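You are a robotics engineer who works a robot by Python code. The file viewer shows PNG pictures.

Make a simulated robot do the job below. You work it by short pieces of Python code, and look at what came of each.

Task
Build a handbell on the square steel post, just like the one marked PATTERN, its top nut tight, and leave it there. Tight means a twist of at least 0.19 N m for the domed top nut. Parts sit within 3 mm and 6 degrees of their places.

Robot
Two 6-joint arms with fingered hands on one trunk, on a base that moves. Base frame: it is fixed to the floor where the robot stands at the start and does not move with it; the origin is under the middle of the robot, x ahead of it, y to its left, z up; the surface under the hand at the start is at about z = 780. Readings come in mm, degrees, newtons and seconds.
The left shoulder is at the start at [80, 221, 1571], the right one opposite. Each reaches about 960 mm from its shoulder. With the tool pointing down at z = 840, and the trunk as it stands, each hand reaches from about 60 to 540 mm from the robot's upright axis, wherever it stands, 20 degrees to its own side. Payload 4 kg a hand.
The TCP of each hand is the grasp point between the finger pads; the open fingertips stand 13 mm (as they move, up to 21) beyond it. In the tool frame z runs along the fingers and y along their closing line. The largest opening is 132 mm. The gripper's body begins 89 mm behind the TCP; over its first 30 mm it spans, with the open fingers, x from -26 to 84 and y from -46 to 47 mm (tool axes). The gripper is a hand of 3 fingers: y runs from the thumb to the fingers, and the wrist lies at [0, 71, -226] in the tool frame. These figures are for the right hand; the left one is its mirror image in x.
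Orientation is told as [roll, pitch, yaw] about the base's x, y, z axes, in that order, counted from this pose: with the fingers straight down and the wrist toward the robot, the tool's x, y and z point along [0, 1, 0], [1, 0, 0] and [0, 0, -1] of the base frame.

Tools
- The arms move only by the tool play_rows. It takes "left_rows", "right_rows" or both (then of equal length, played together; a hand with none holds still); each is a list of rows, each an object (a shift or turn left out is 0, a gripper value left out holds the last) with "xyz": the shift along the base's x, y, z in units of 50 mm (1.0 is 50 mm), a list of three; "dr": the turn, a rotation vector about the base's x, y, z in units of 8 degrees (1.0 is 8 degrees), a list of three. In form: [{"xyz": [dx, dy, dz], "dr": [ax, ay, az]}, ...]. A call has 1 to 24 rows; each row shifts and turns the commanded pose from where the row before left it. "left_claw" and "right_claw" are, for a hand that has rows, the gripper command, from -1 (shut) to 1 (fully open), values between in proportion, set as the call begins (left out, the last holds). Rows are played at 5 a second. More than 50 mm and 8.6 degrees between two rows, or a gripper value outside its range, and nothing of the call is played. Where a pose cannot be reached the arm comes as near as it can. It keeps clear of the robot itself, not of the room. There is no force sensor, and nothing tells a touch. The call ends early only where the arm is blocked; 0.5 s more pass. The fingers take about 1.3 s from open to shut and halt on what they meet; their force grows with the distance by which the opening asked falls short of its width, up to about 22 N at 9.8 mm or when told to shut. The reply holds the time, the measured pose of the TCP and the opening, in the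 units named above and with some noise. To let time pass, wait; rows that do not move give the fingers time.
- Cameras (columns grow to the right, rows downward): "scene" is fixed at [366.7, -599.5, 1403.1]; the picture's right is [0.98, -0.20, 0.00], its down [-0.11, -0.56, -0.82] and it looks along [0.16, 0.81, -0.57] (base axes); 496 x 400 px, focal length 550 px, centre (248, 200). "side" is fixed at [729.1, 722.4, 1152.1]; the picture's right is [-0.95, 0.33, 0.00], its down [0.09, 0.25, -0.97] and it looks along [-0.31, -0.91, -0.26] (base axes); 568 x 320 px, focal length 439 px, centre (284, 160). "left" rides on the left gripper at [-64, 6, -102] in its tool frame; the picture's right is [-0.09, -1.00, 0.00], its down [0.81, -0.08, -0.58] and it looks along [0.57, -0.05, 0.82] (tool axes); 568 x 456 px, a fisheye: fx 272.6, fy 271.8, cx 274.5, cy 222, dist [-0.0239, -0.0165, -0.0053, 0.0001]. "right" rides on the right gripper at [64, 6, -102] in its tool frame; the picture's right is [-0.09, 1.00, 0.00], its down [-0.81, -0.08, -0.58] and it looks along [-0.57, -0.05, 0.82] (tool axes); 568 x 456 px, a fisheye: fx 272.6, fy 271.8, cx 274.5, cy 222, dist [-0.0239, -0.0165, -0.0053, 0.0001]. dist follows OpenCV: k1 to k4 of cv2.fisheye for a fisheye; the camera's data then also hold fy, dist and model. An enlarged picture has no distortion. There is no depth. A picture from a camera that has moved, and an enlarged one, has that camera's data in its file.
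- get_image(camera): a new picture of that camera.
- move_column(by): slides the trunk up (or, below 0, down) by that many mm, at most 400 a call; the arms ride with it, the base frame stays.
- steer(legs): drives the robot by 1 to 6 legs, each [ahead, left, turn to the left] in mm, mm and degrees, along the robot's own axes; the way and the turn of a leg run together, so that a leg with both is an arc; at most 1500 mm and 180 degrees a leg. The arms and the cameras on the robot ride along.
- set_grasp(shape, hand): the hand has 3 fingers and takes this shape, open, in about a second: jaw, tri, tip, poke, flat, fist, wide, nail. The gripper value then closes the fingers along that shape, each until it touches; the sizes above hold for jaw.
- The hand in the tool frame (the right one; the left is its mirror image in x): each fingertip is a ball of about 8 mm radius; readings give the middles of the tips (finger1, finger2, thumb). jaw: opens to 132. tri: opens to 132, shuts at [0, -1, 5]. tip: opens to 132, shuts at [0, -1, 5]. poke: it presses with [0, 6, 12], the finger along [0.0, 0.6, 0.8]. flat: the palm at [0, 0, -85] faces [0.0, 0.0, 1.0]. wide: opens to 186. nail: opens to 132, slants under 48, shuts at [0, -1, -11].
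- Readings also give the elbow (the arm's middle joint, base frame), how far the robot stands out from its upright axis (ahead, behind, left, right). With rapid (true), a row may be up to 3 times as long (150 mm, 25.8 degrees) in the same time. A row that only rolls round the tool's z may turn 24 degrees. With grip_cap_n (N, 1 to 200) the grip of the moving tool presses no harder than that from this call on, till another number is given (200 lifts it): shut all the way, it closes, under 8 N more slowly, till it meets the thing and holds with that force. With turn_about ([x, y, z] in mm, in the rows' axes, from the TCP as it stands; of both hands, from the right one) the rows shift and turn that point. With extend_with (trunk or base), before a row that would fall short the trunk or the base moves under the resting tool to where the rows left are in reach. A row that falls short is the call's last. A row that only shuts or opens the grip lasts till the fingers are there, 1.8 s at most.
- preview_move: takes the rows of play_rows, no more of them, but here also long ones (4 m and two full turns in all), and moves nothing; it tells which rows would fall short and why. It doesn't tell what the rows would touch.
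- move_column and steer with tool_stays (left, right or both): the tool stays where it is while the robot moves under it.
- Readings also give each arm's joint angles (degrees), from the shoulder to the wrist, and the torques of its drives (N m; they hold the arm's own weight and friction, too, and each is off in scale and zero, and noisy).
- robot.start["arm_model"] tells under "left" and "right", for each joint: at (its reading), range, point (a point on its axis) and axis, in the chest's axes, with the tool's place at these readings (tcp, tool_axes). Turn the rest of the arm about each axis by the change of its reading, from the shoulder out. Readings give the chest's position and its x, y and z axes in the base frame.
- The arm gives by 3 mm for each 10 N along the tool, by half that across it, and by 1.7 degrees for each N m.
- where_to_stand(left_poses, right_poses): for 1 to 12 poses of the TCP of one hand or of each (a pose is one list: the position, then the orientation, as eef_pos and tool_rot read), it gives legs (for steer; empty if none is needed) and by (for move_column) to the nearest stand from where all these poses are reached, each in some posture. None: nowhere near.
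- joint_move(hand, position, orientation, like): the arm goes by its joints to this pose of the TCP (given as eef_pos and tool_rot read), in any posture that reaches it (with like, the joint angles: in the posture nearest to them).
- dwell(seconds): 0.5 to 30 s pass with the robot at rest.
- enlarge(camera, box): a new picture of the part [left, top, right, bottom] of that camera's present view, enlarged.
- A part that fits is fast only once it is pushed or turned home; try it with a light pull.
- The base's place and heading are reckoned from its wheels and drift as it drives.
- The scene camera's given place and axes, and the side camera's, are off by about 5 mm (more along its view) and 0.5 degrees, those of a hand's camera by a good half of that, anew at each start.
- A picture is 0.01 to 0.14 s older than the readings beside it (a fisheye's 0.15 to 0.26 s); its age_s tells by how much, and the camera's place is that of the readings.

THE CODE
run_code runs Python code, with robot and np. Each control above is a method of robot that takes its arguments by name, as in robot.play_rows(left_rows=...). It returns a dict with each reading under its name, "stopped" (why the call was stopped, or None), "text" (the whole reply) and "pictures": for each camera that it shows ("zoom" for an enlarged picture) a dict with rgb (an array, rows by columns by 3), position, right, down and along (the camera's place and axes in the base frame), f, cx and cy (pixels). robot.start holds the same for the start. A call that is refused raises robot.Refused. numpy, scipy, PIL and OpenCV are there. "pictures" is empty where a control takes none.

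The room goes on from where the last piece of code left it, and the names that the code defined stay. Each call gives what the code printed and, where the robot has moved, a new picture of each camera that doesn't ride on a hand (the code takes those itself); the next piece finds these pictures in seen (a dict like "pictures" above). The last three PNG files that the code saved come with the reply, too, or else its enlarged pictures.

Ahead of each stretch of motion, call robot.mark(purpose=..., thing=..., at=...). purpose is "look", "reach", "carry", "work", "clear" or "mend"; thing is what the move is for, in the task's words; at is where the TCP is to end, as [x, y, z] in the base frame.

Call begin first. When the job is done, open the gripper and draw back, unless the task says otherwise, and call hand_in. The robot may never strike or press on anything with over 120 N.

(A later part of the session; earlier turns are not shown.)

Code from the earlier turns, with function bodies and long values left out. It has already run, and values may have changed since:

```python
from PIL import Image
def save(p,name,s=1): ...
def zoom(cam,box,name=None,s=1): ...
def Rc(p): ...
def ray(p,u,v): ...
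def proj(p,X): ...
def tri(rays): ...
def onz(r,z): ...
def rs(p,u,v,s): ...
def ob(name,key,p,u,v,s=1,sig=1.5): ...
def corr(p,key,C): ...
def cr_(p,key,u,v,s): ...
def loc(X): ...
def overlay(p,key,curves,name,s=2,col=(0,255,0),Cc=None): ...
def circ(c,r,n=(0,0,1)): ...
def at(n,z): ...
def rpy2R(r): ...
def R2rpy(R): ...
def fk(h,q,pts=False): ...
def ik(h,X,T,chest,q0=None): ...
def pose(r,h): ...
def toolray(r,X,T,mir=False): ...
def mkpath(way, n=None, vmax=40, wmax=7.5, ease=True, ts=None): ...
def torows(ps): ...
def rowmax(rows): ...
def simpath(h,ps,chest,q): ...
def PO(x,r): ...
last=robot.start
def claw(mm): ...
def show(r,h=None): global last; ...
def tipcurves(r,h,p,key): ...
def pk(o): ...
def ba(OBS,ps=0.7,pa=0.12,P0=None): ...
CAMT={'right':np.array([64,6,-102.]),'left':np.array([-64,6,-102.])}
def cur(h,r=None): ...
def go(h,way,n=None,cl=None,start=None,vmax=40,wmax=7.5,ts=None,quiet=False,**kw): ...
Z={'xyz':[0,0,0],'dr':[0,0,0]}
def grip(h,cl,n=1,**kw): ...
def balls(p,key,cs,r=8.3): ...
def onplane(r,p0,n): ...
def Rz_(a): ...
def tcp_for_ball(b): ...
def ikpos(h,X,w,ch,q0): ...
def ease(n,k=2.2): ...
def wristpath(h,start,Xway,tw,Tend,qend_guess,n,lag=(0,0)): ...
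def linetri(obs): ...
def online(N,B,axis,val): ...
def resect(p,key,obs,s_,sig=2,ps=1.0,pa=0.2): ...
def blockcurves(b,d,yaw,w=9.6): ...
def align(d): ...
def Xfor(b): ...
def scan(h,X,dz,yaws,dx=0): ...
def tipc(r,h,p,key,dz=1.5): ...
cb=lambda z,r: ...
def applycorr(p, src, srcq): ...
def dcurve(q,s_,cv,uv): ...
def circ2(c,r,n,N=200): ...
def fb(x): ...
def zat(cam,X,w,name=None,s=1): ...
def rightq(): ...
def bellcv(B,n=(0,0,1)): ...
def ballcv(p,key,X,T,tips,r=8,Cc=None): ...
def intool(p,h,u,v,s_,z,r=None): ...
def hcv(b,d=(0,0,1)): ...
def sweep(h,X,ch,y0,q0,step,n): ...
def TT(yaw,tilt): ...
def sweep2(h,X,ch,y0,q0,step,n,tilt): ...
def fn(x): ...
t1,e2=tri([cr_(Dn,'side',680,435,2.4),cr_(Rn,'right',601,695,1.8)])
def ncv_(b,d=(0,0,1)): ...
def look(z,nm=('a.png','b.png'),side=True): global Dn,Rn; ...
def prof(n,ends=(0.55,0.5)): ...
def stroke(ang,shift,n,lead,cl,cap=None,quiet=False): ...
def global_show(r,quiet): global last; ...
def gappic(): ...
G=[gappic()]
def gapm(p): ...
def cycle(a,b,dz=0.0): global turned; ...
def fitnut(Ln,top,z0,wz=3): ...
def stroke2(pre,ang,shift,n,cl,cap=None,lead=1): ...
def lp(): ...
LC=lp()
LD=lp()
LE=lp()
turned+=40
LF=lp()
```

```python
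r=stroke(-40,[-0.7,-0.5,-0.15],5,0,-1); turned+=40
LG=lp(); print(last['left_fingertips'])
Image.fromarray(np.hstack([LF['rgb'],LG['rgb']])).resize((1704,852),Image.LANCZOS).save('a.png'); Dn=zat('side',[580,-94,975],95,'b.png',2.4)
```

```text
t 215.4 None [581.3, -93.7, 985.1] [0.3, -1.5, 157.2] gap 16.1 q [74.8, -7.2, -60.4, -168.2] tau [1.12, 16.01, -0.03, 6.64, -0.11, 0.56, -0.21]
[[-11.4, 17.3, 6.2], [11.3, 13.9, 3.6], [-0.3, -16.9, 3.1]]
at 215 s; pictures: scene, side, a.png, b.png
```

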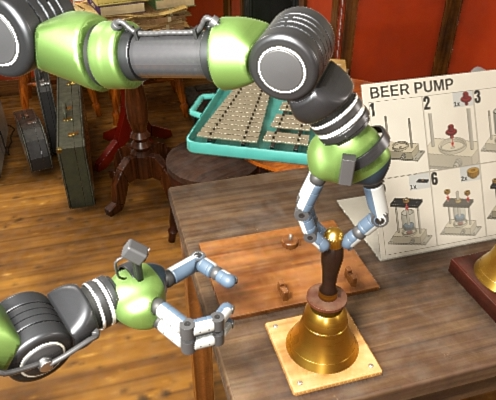

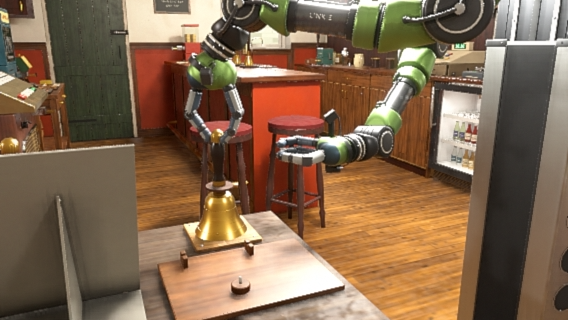

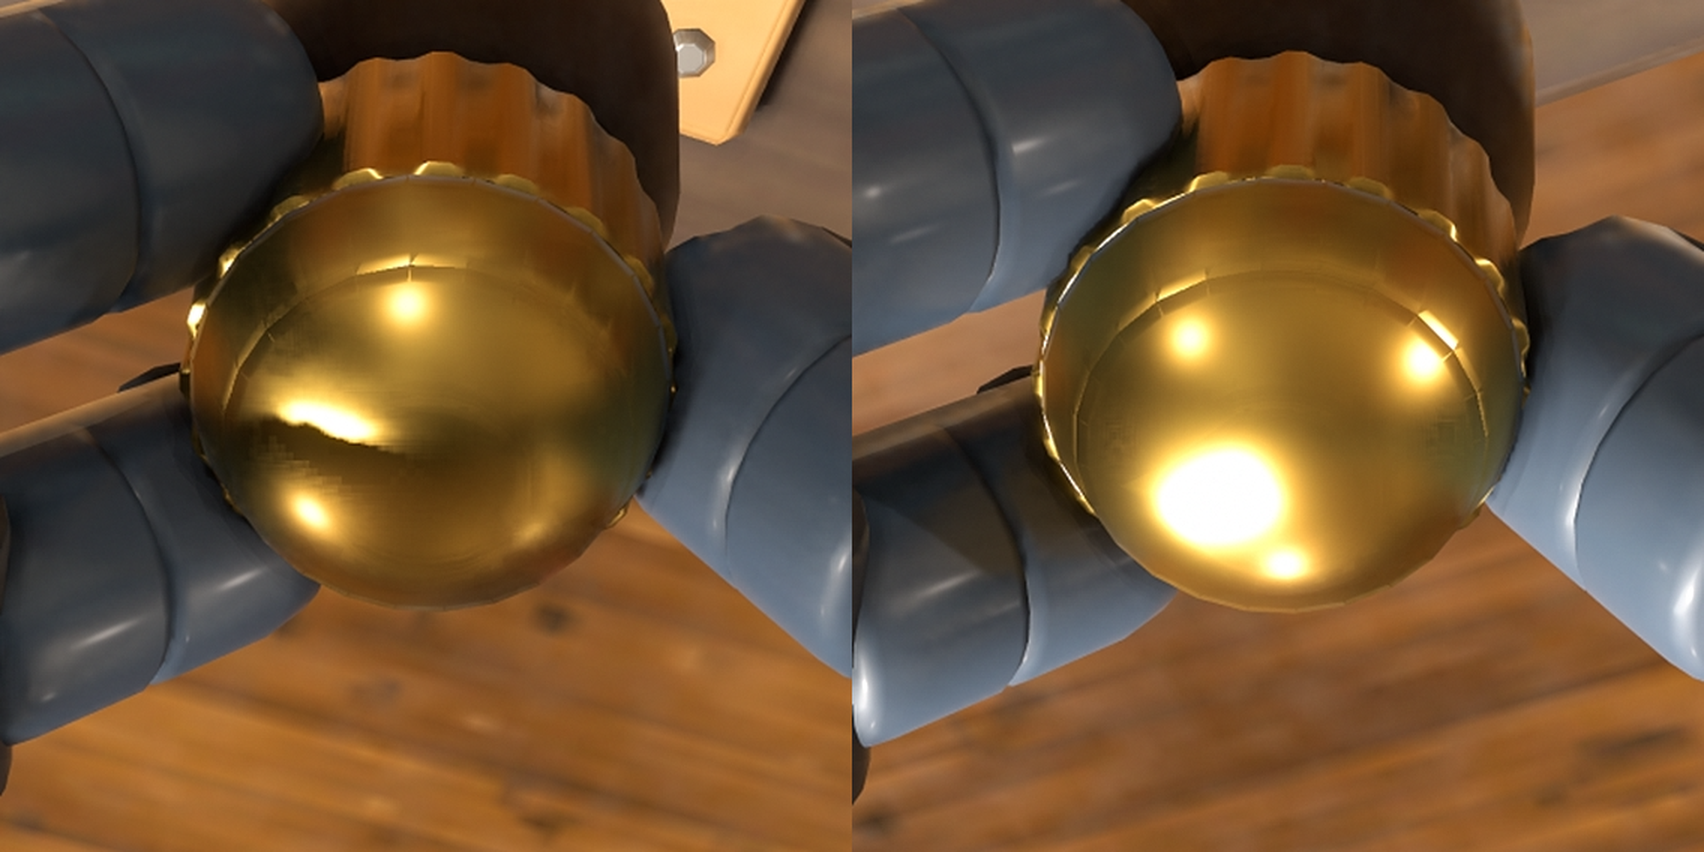

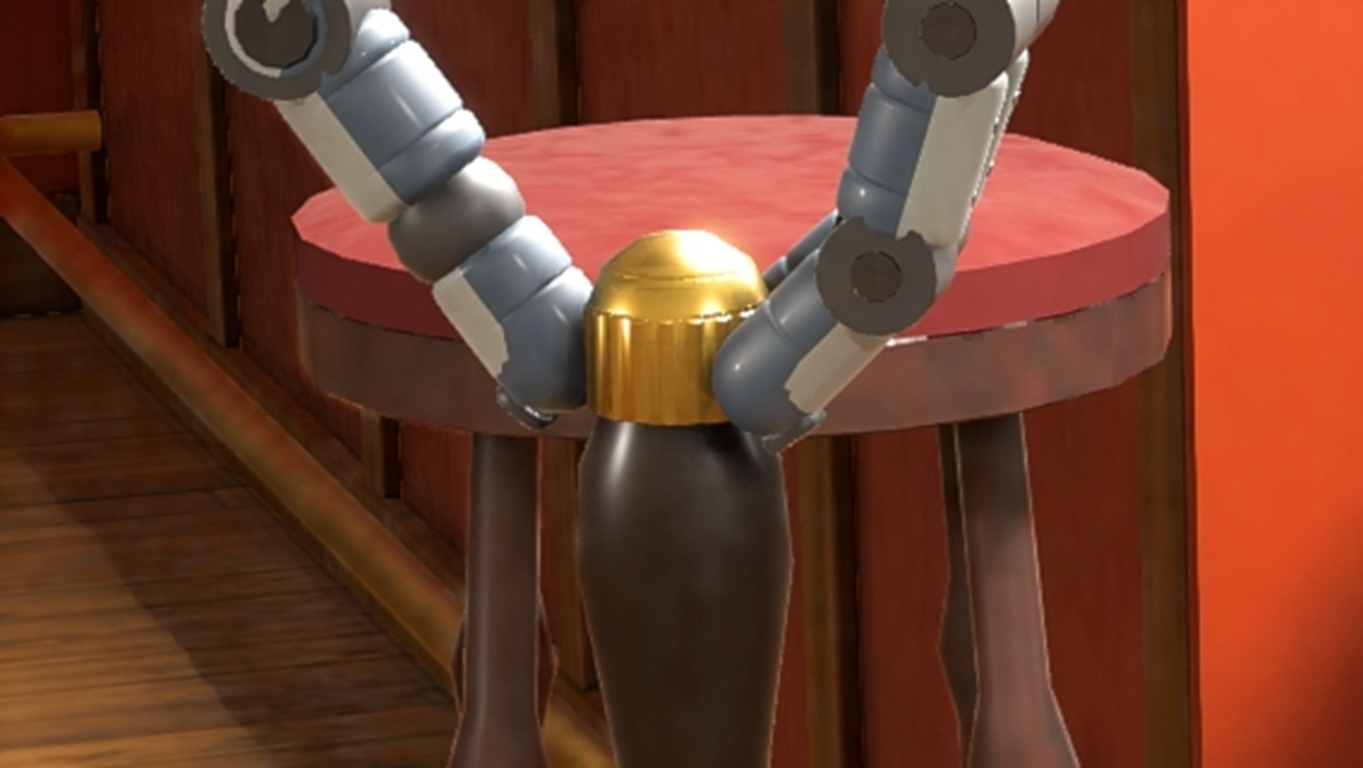

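```python
r=stroke(126,[2.0,1.7,0.0],8,1,claw(34))
G.append(gappic()); print(turned,gapm(G[-1]))
Image.fromarray(np.hstack([g['rgb'] for g in G[-2:]])).resize((1704,852),Image.LANCZOS).save('a.png'); Ln=zoom('left',[190,110,360,280],'c.png',1.8); LC=lp()
Rn=zat('right',[580,-94,900],170,'b.png',1.8)
```

```text
t 218.6 None [581.5, -90.8, 984.8] [-0.1, -1.6, -76.8] gap 35.7 q [32.2, -25.4, -109.2, -43.1] tau [0.87, 22.47, -0.92, 5.77, -0.27, -0.42, -0.03]
1466.9 (np.float64(91.9), nan)
at 219 s; pictures: scene, side, a.png, c.png, b.png
```

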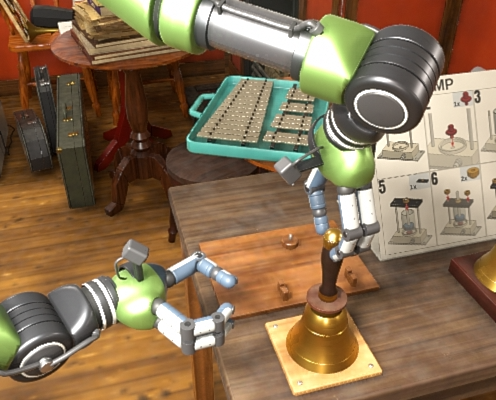

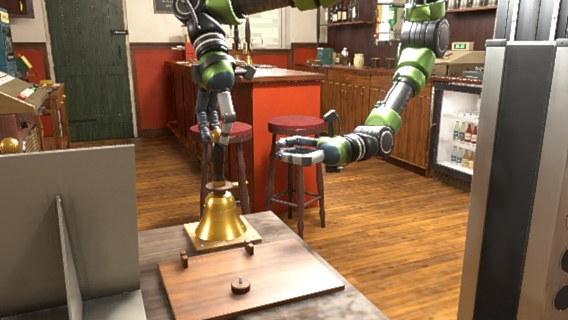

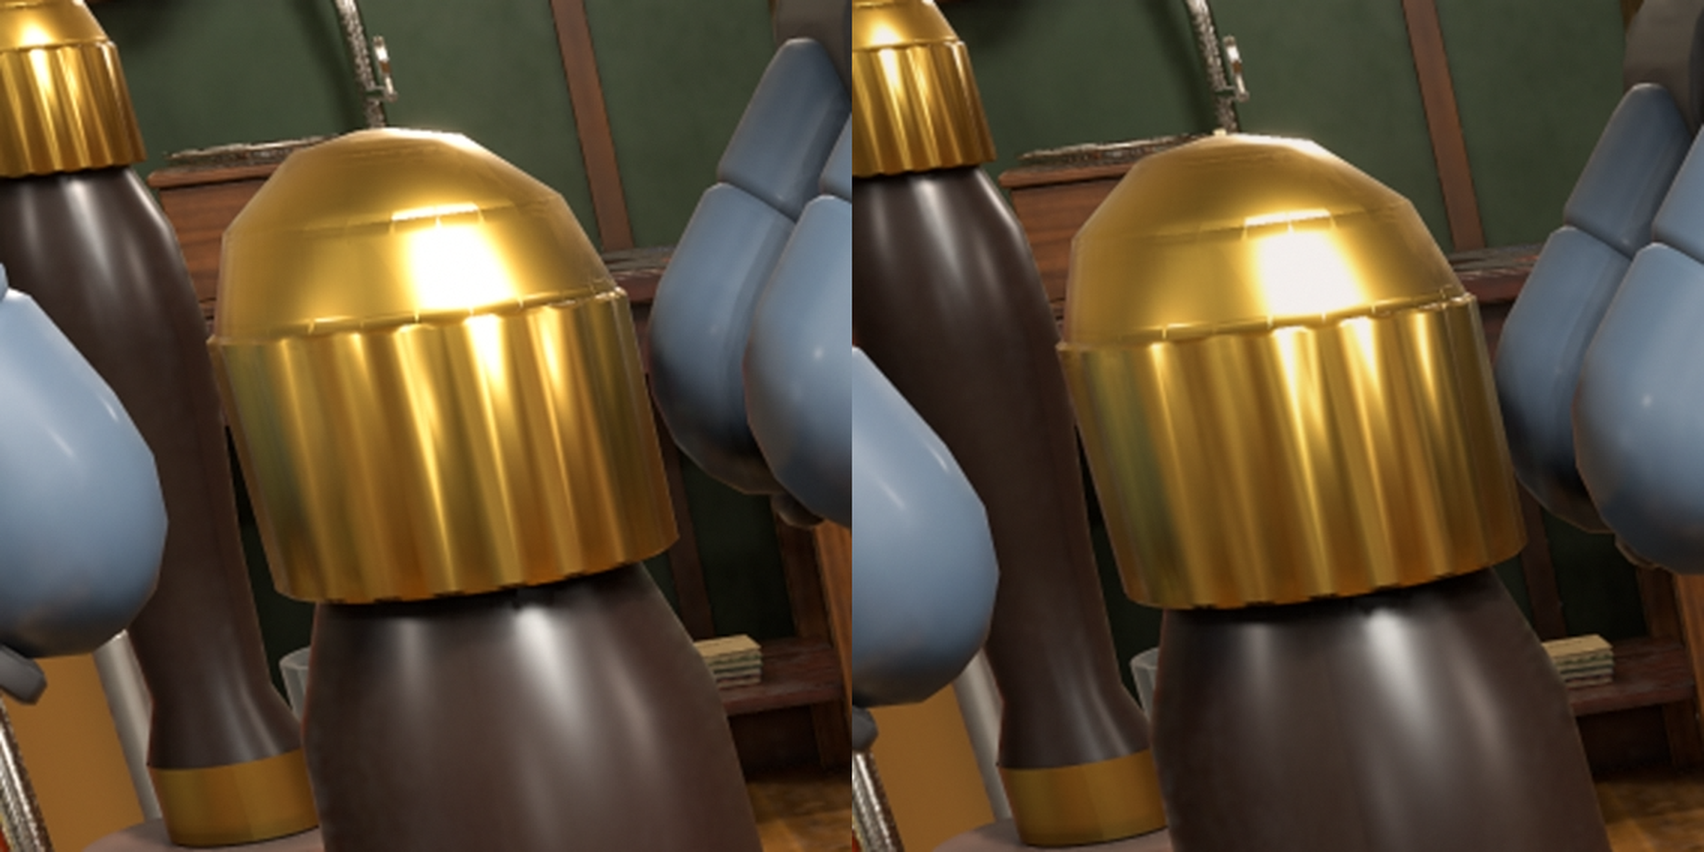

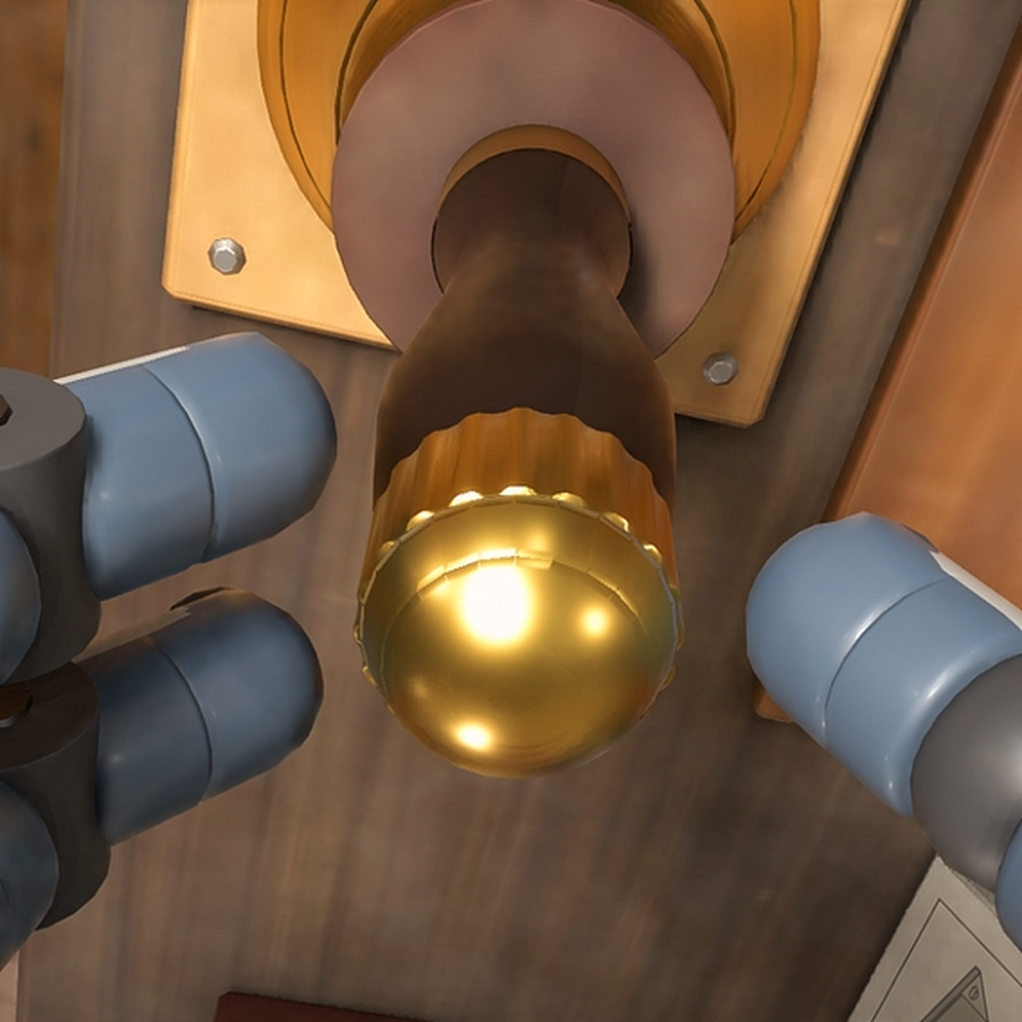

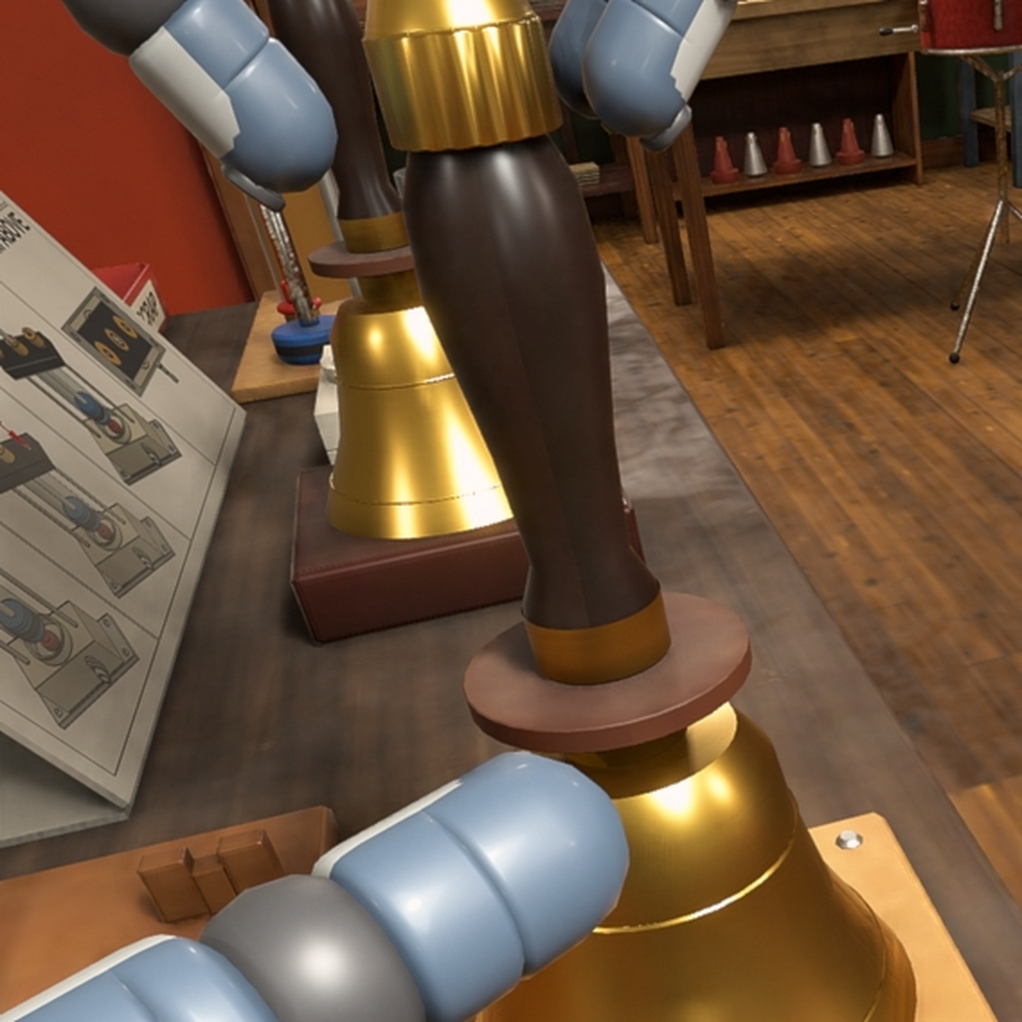

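```python
r=stroke2([0.3,0,0],-40,[-0.4,-0.5,-0.1],5,-1,200,lead=3); turned+=40
LD=lp(); print(last['left_fingertips'])
Image.fromarray(np.hstack([LC['rgb'],LD['rgb']])).resize((1704,852),Image.LANCZOS).save('a.png'); Rn=zat('right',[580,-94,975],70,'b.png',1.6)
```

```text
t 221.4 None [584.5, -90.8, 986.3] [0.3, -1.6, -117.2] gap 12.0 q [52.6, -38.0, -96.2, -81.1] tau [-0.4, 15.05, -0.56, 4.07, 0.42, -1.31, -0.59]
[[-12.8, 18.6, 5.5], [12.0, -2.3, -0.9], [-0.3, -6.6, -0.2]]
at 221 s; pictures: scene, side, a.png, b.png
```

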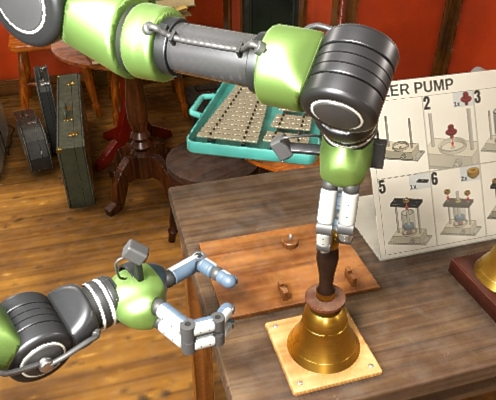

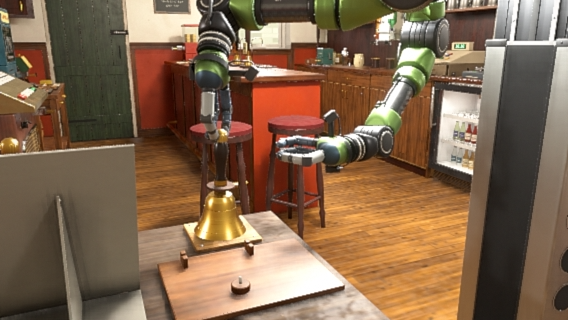

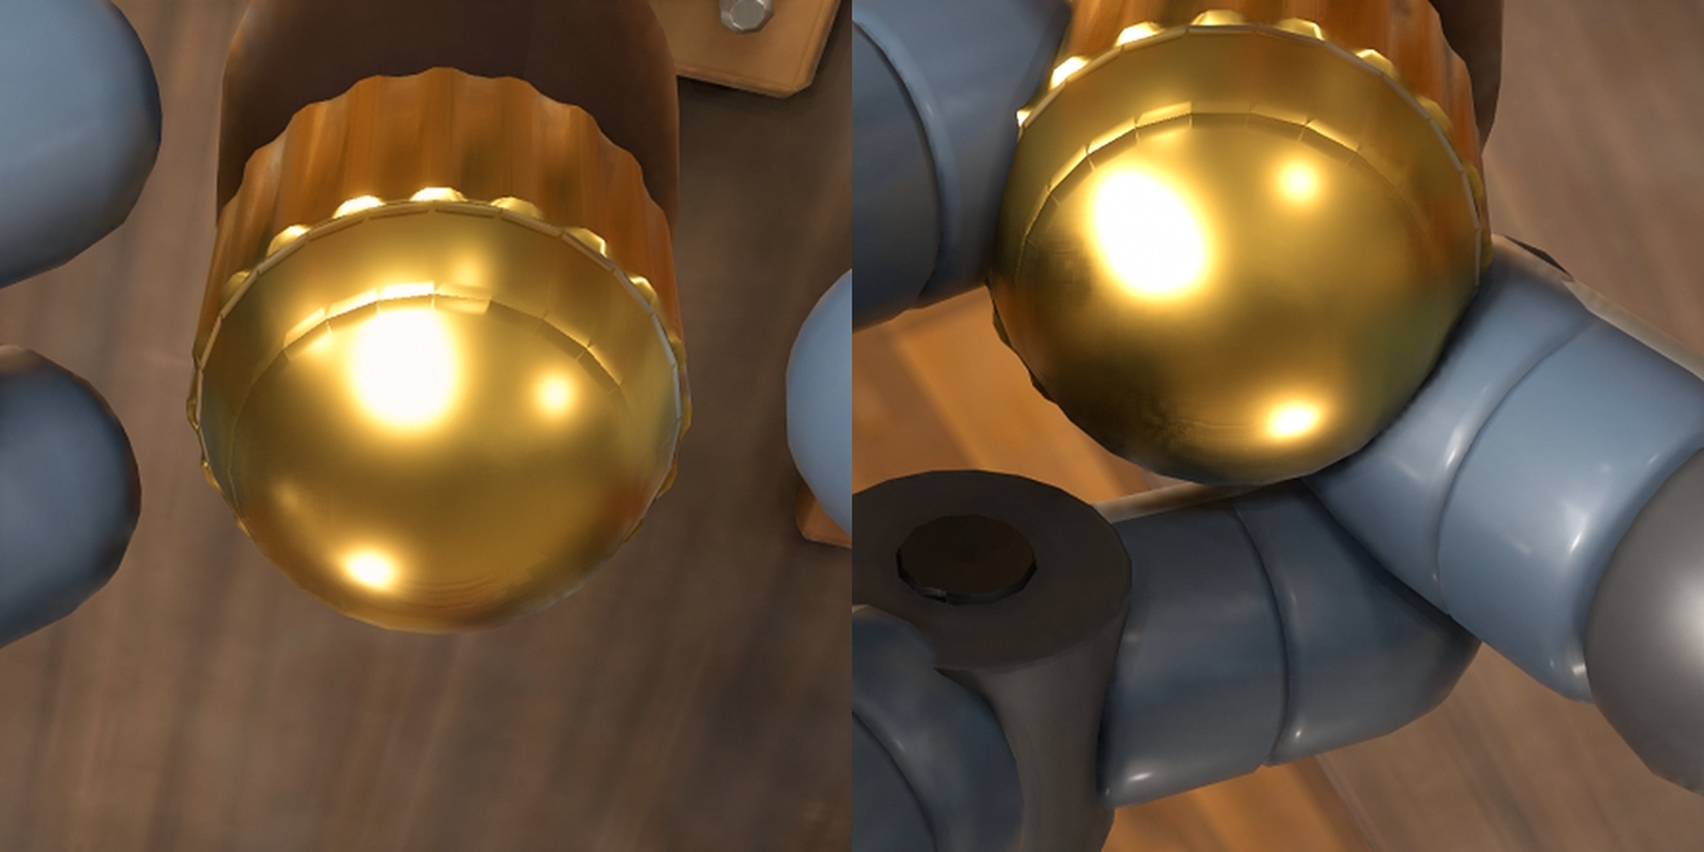

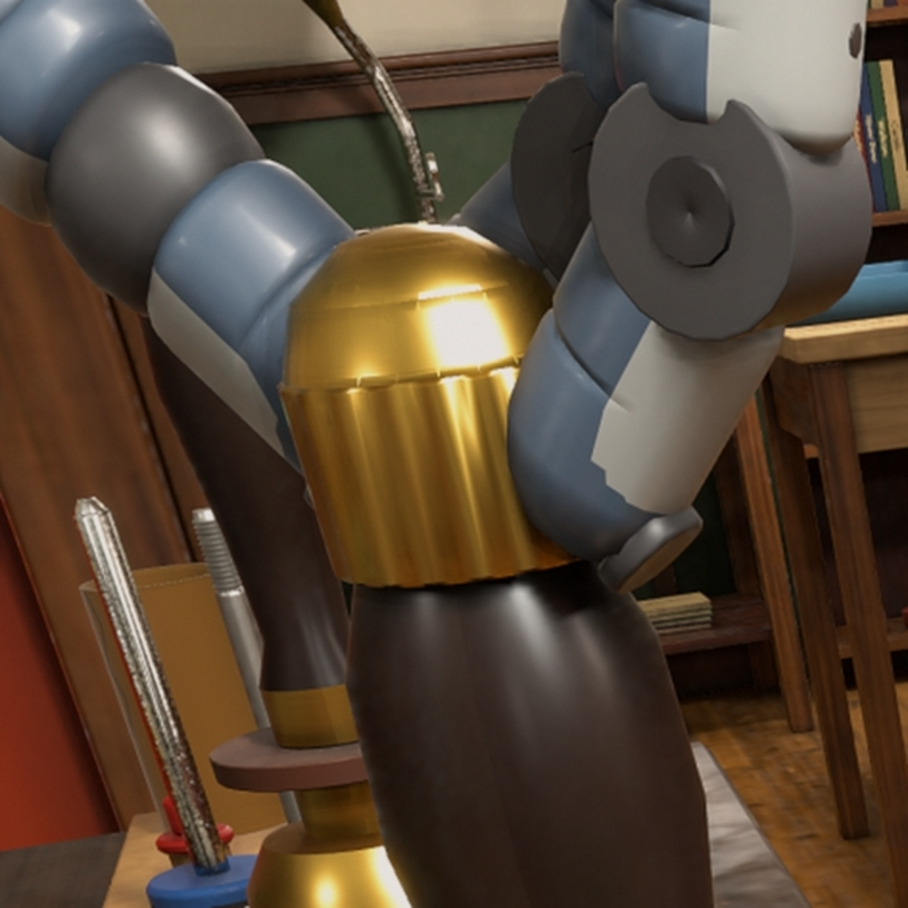

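```python
robot.mark(purpose='mend',thing='domed top nut',at=[581.0,-91.5,985.0])
Dx=zat('side',[580,-94,900],250,'c.png',2.0)
r=grip('left',claw(38),1)
Ln=zoom('left',[190,110,360,280],'a.png',1.8); Dn=zat('side',[580,-94,900],250,'b.png',2.0); print(cur('left')[0])
```

```text
t 223.0 stopped None chest [3.7, -1.5, 1531.0] base [1.5, 1.1, -0.1]
left [581.0, -91.7, 983.5] [0.0, -1.6, -117.1] gap 38.0 [[-12.2, 26.7, 5.2], [11.6, 28.0, 5.2], [0.3, -27.3, 3.3]] 
   q [-38.0, 36.9, 0.0, 52.6, -37.9, -96.2, -81.0] tau [0.61, 20.44, -0.15, 6.8, -0.44, -0.1, 0.05]
[580.85 -90.38 983.29]
at 223 s; pictures: scene, side, c.png, a.png, b.png
```

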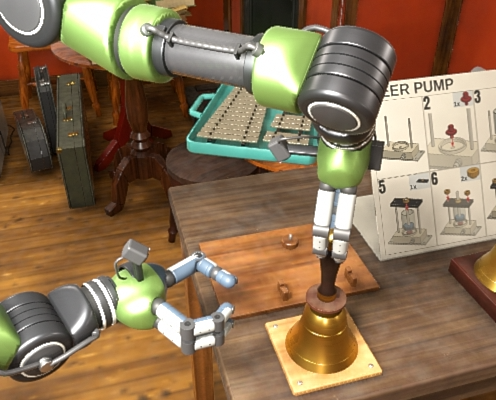

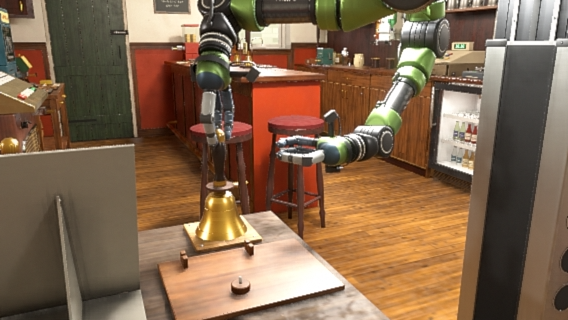

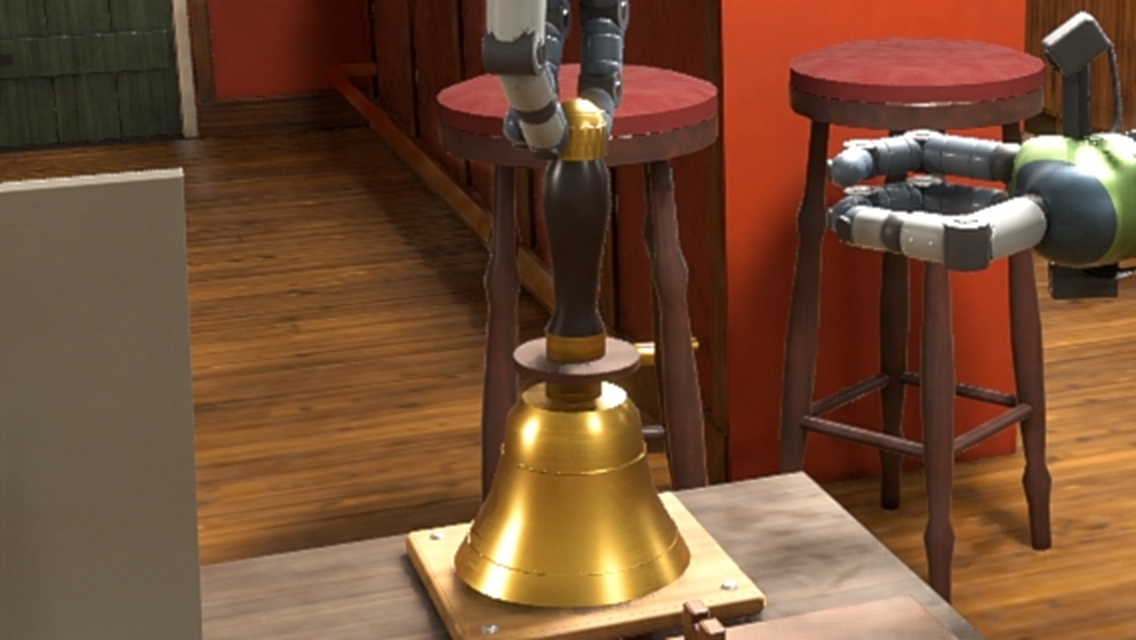

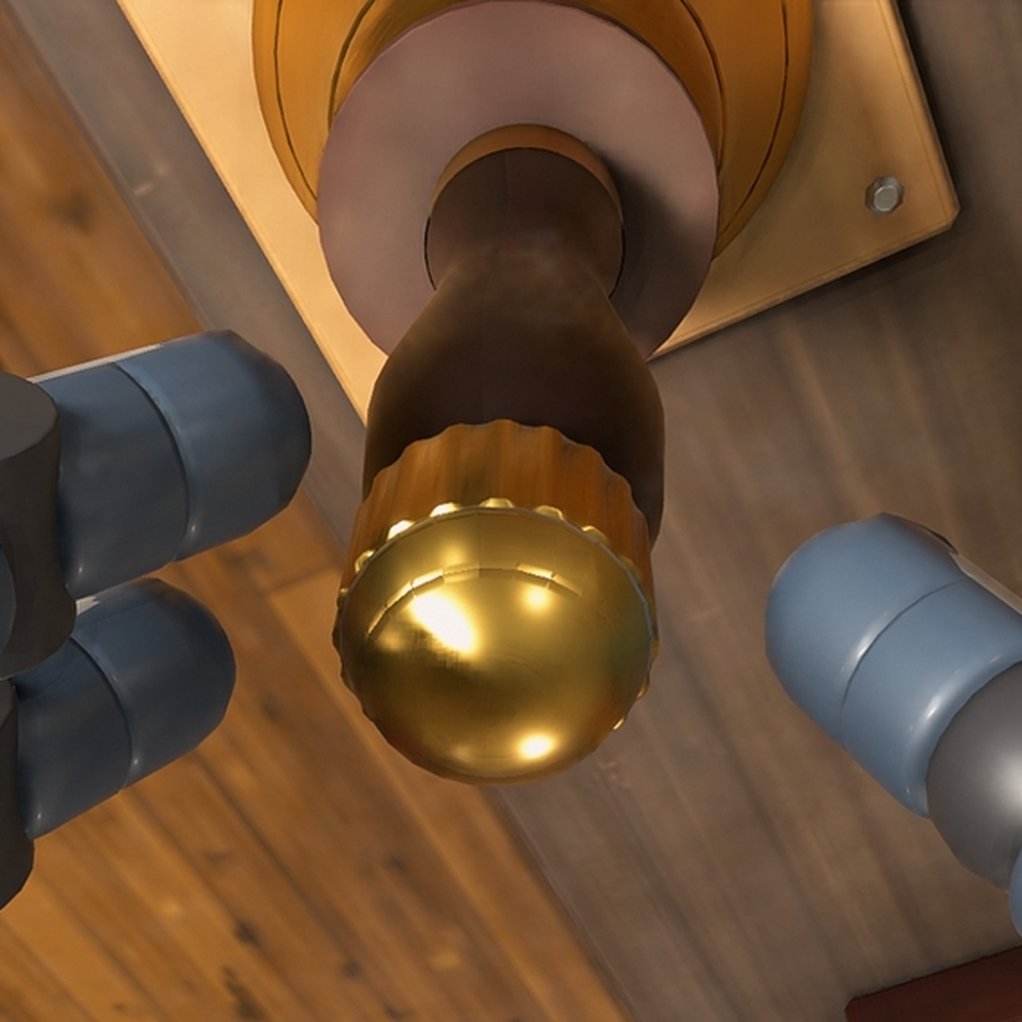

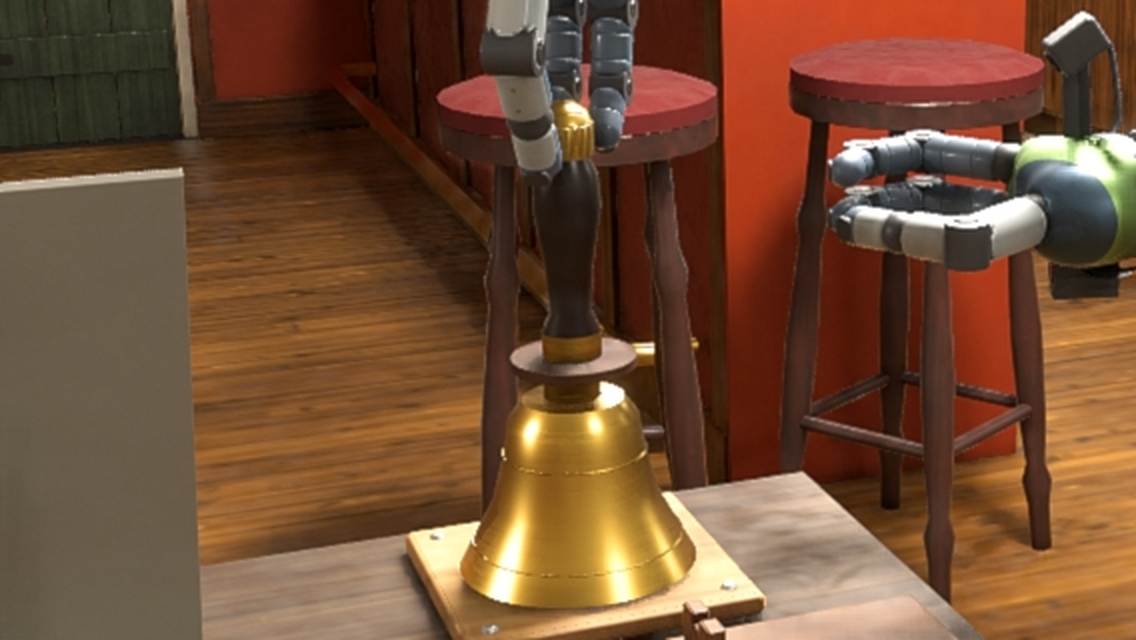

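```python
print(fitnut(Ln,[(333,637),(340,598),(365,555),(400,523),(447,504),(497,498),(548,507),(594,528),(632,562),(655,605),(660,650),(648,690)],-3.0,wz=20))
X,T=cur('left'); tips=np.array(last['left_fingertips']); Xc=np.array(Ln['position'])-T@CAMT['left']
overlay(Ln,'left',[circ(Xc+T@[0,1.7,-3],12.55)]+ballcv(Ln,'left',Xc,T,tips),'a.png',1.8)
Dn=zat('side',[580,-94,980],95); Rn=zat('right',[580,-94,980],80); Sn=zat('scene',[580,-94,980],83)
cv=ncv_(np.array([t1[0],t1[1],972.8]))[:2]
overlay(Dn,'side',cv+ballcv(Dn,'side',X,T,tips),'b.png',2.4); overlay(Sn,'scene',cv+ballcv(Sn,'scene',X,T,tips),'c.png',2.4)
print(T.T@(np.array([t1[0],t1[1],986.2])-X))
```

```text
(array([ 1.06,  3.48, -3.04]), array([-3.1, -0.8,  0.6, -1. , -0.4, -0.6,  0.6,  0.6,  0.1, -0.8, -2.1, -2.1, -0.7]))
[ 0.86  3.09 -2.83]
at 223 s; pictures: a.png, b.png, c.png
```

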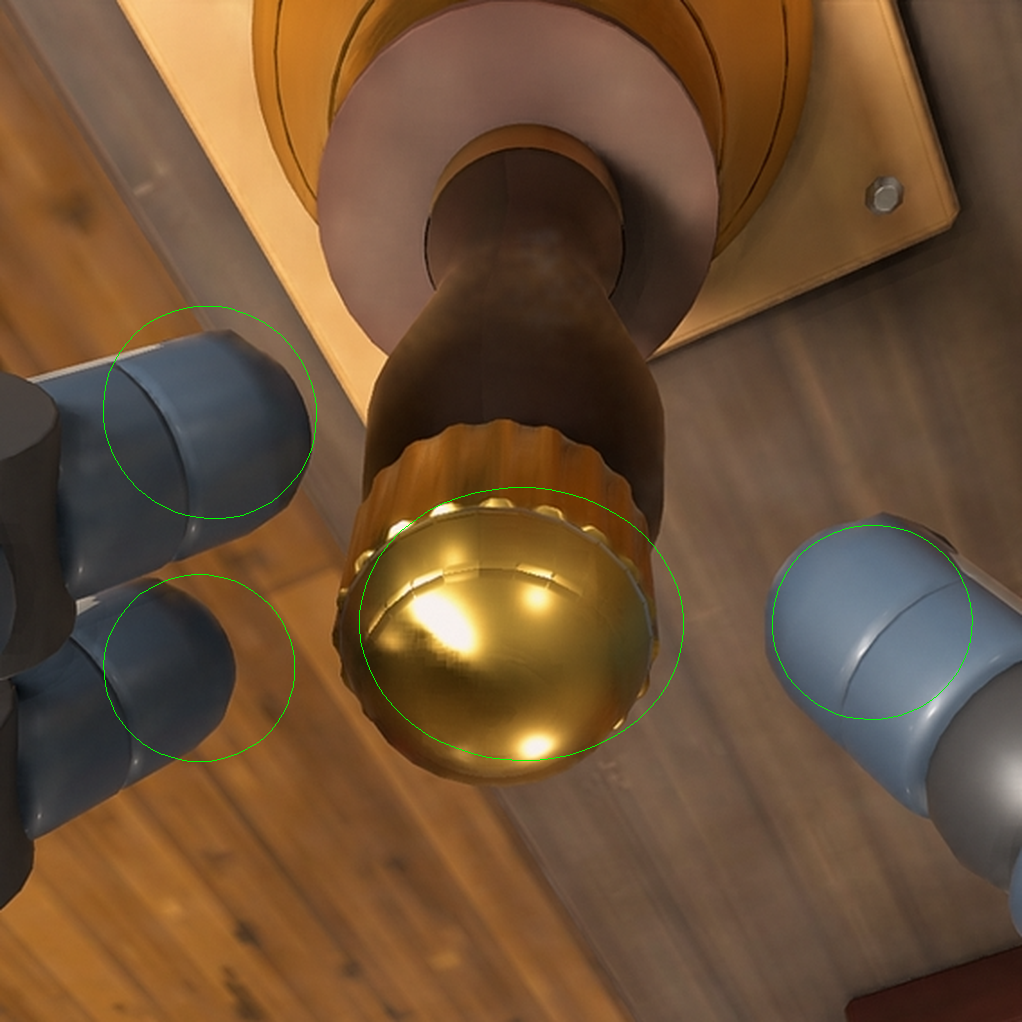

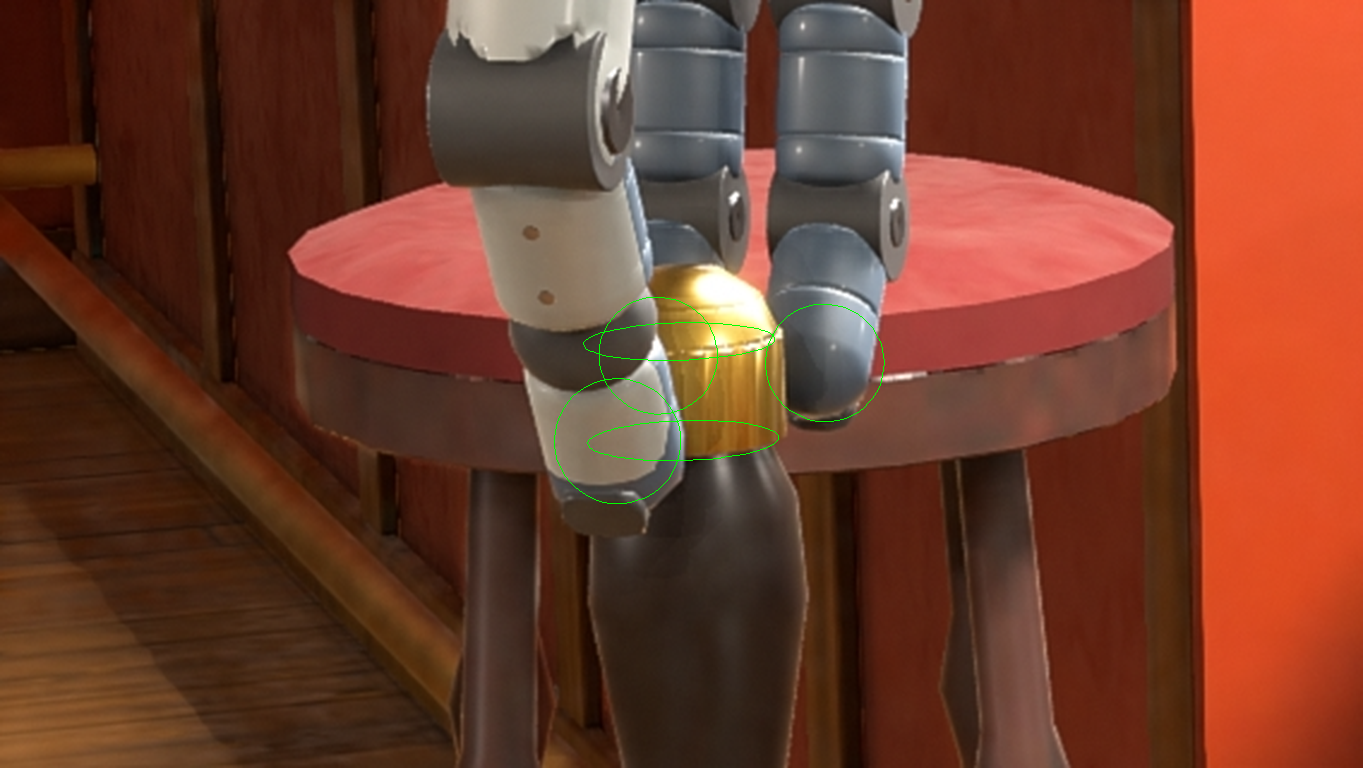

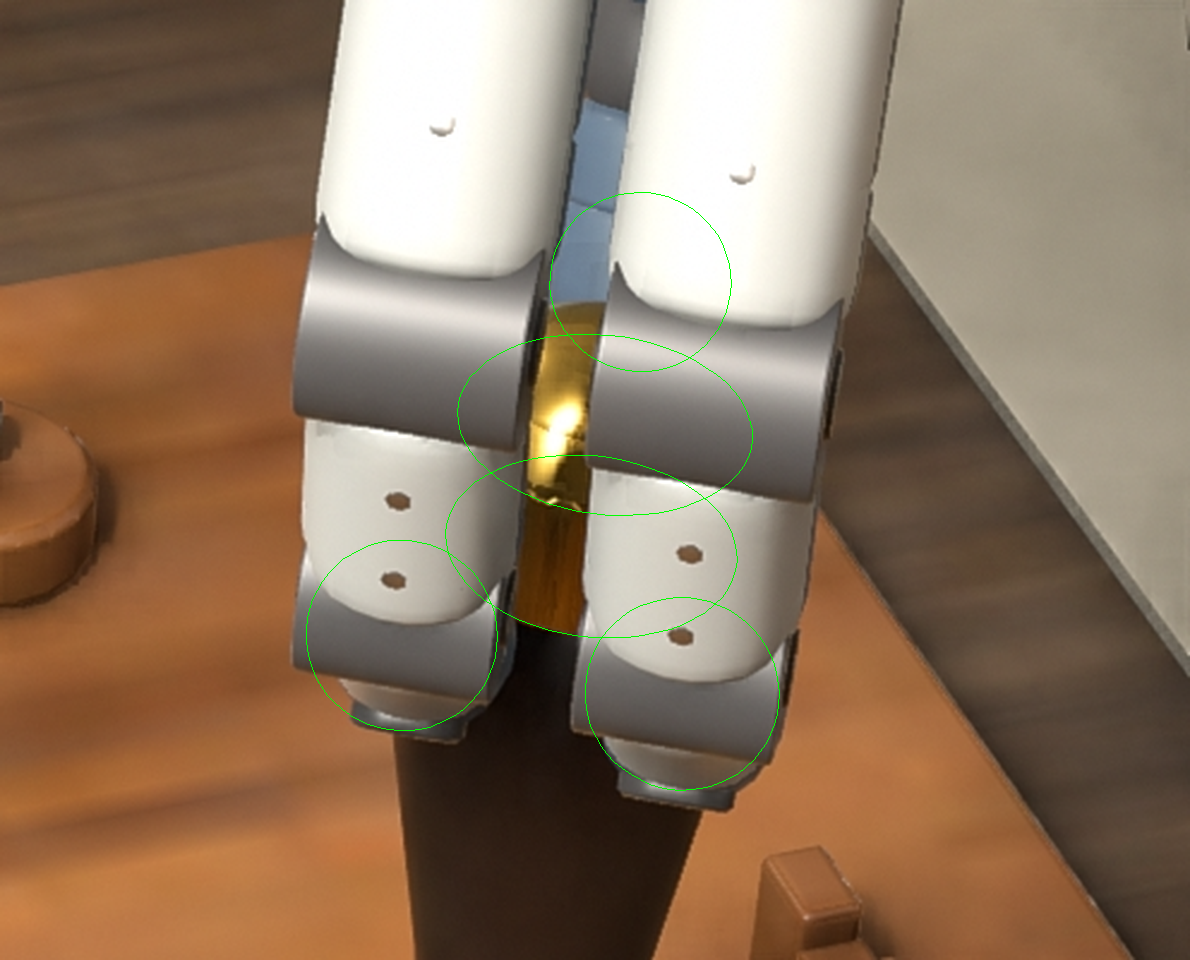

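```python
Ln=zoom('left',[190,110,360,280],'b.png',1.8); L0=lp()
robot.mark(purpose='work',thing='domed top nut',at=[578.5,-91.5,984.0])
d=T@[-2.3,1.4,-0.7]
r=robot.play_rows(left_rows=[{'xyz':[float(v) for v in d/50]},Z,Z,Z,Z],left_claw=-1,grip_cap_n=7); show(r,'left')
L1=lp(); Image.fromarray(np.hstack([L0['rgb'],L1['rgb']])).resize((1704,852),Image.LANCZOS).save('a.png')
```

```text
t 224.5 stopped None chest [3.6, -1.5, 1531.0] base [1.6, 1.1, -0.1]
left [579.9, -90.7, 985.1] [0.0, -1.6, -117.1] gap 17.5 [[-12.2, 18.1, 4.8], [11.9, 17.4, 6.5], [0.3, -18.4, 4.0]] 
   q [-38.1, 36.5, 0.0, 53.4, -37.9, -96.6, -81.2] tau [-0.15, 18.88, -0.52, 6.9, -0.34, -0.19, -0.1]
at 225 s; pictures: scene, side, b.png, a.png
```

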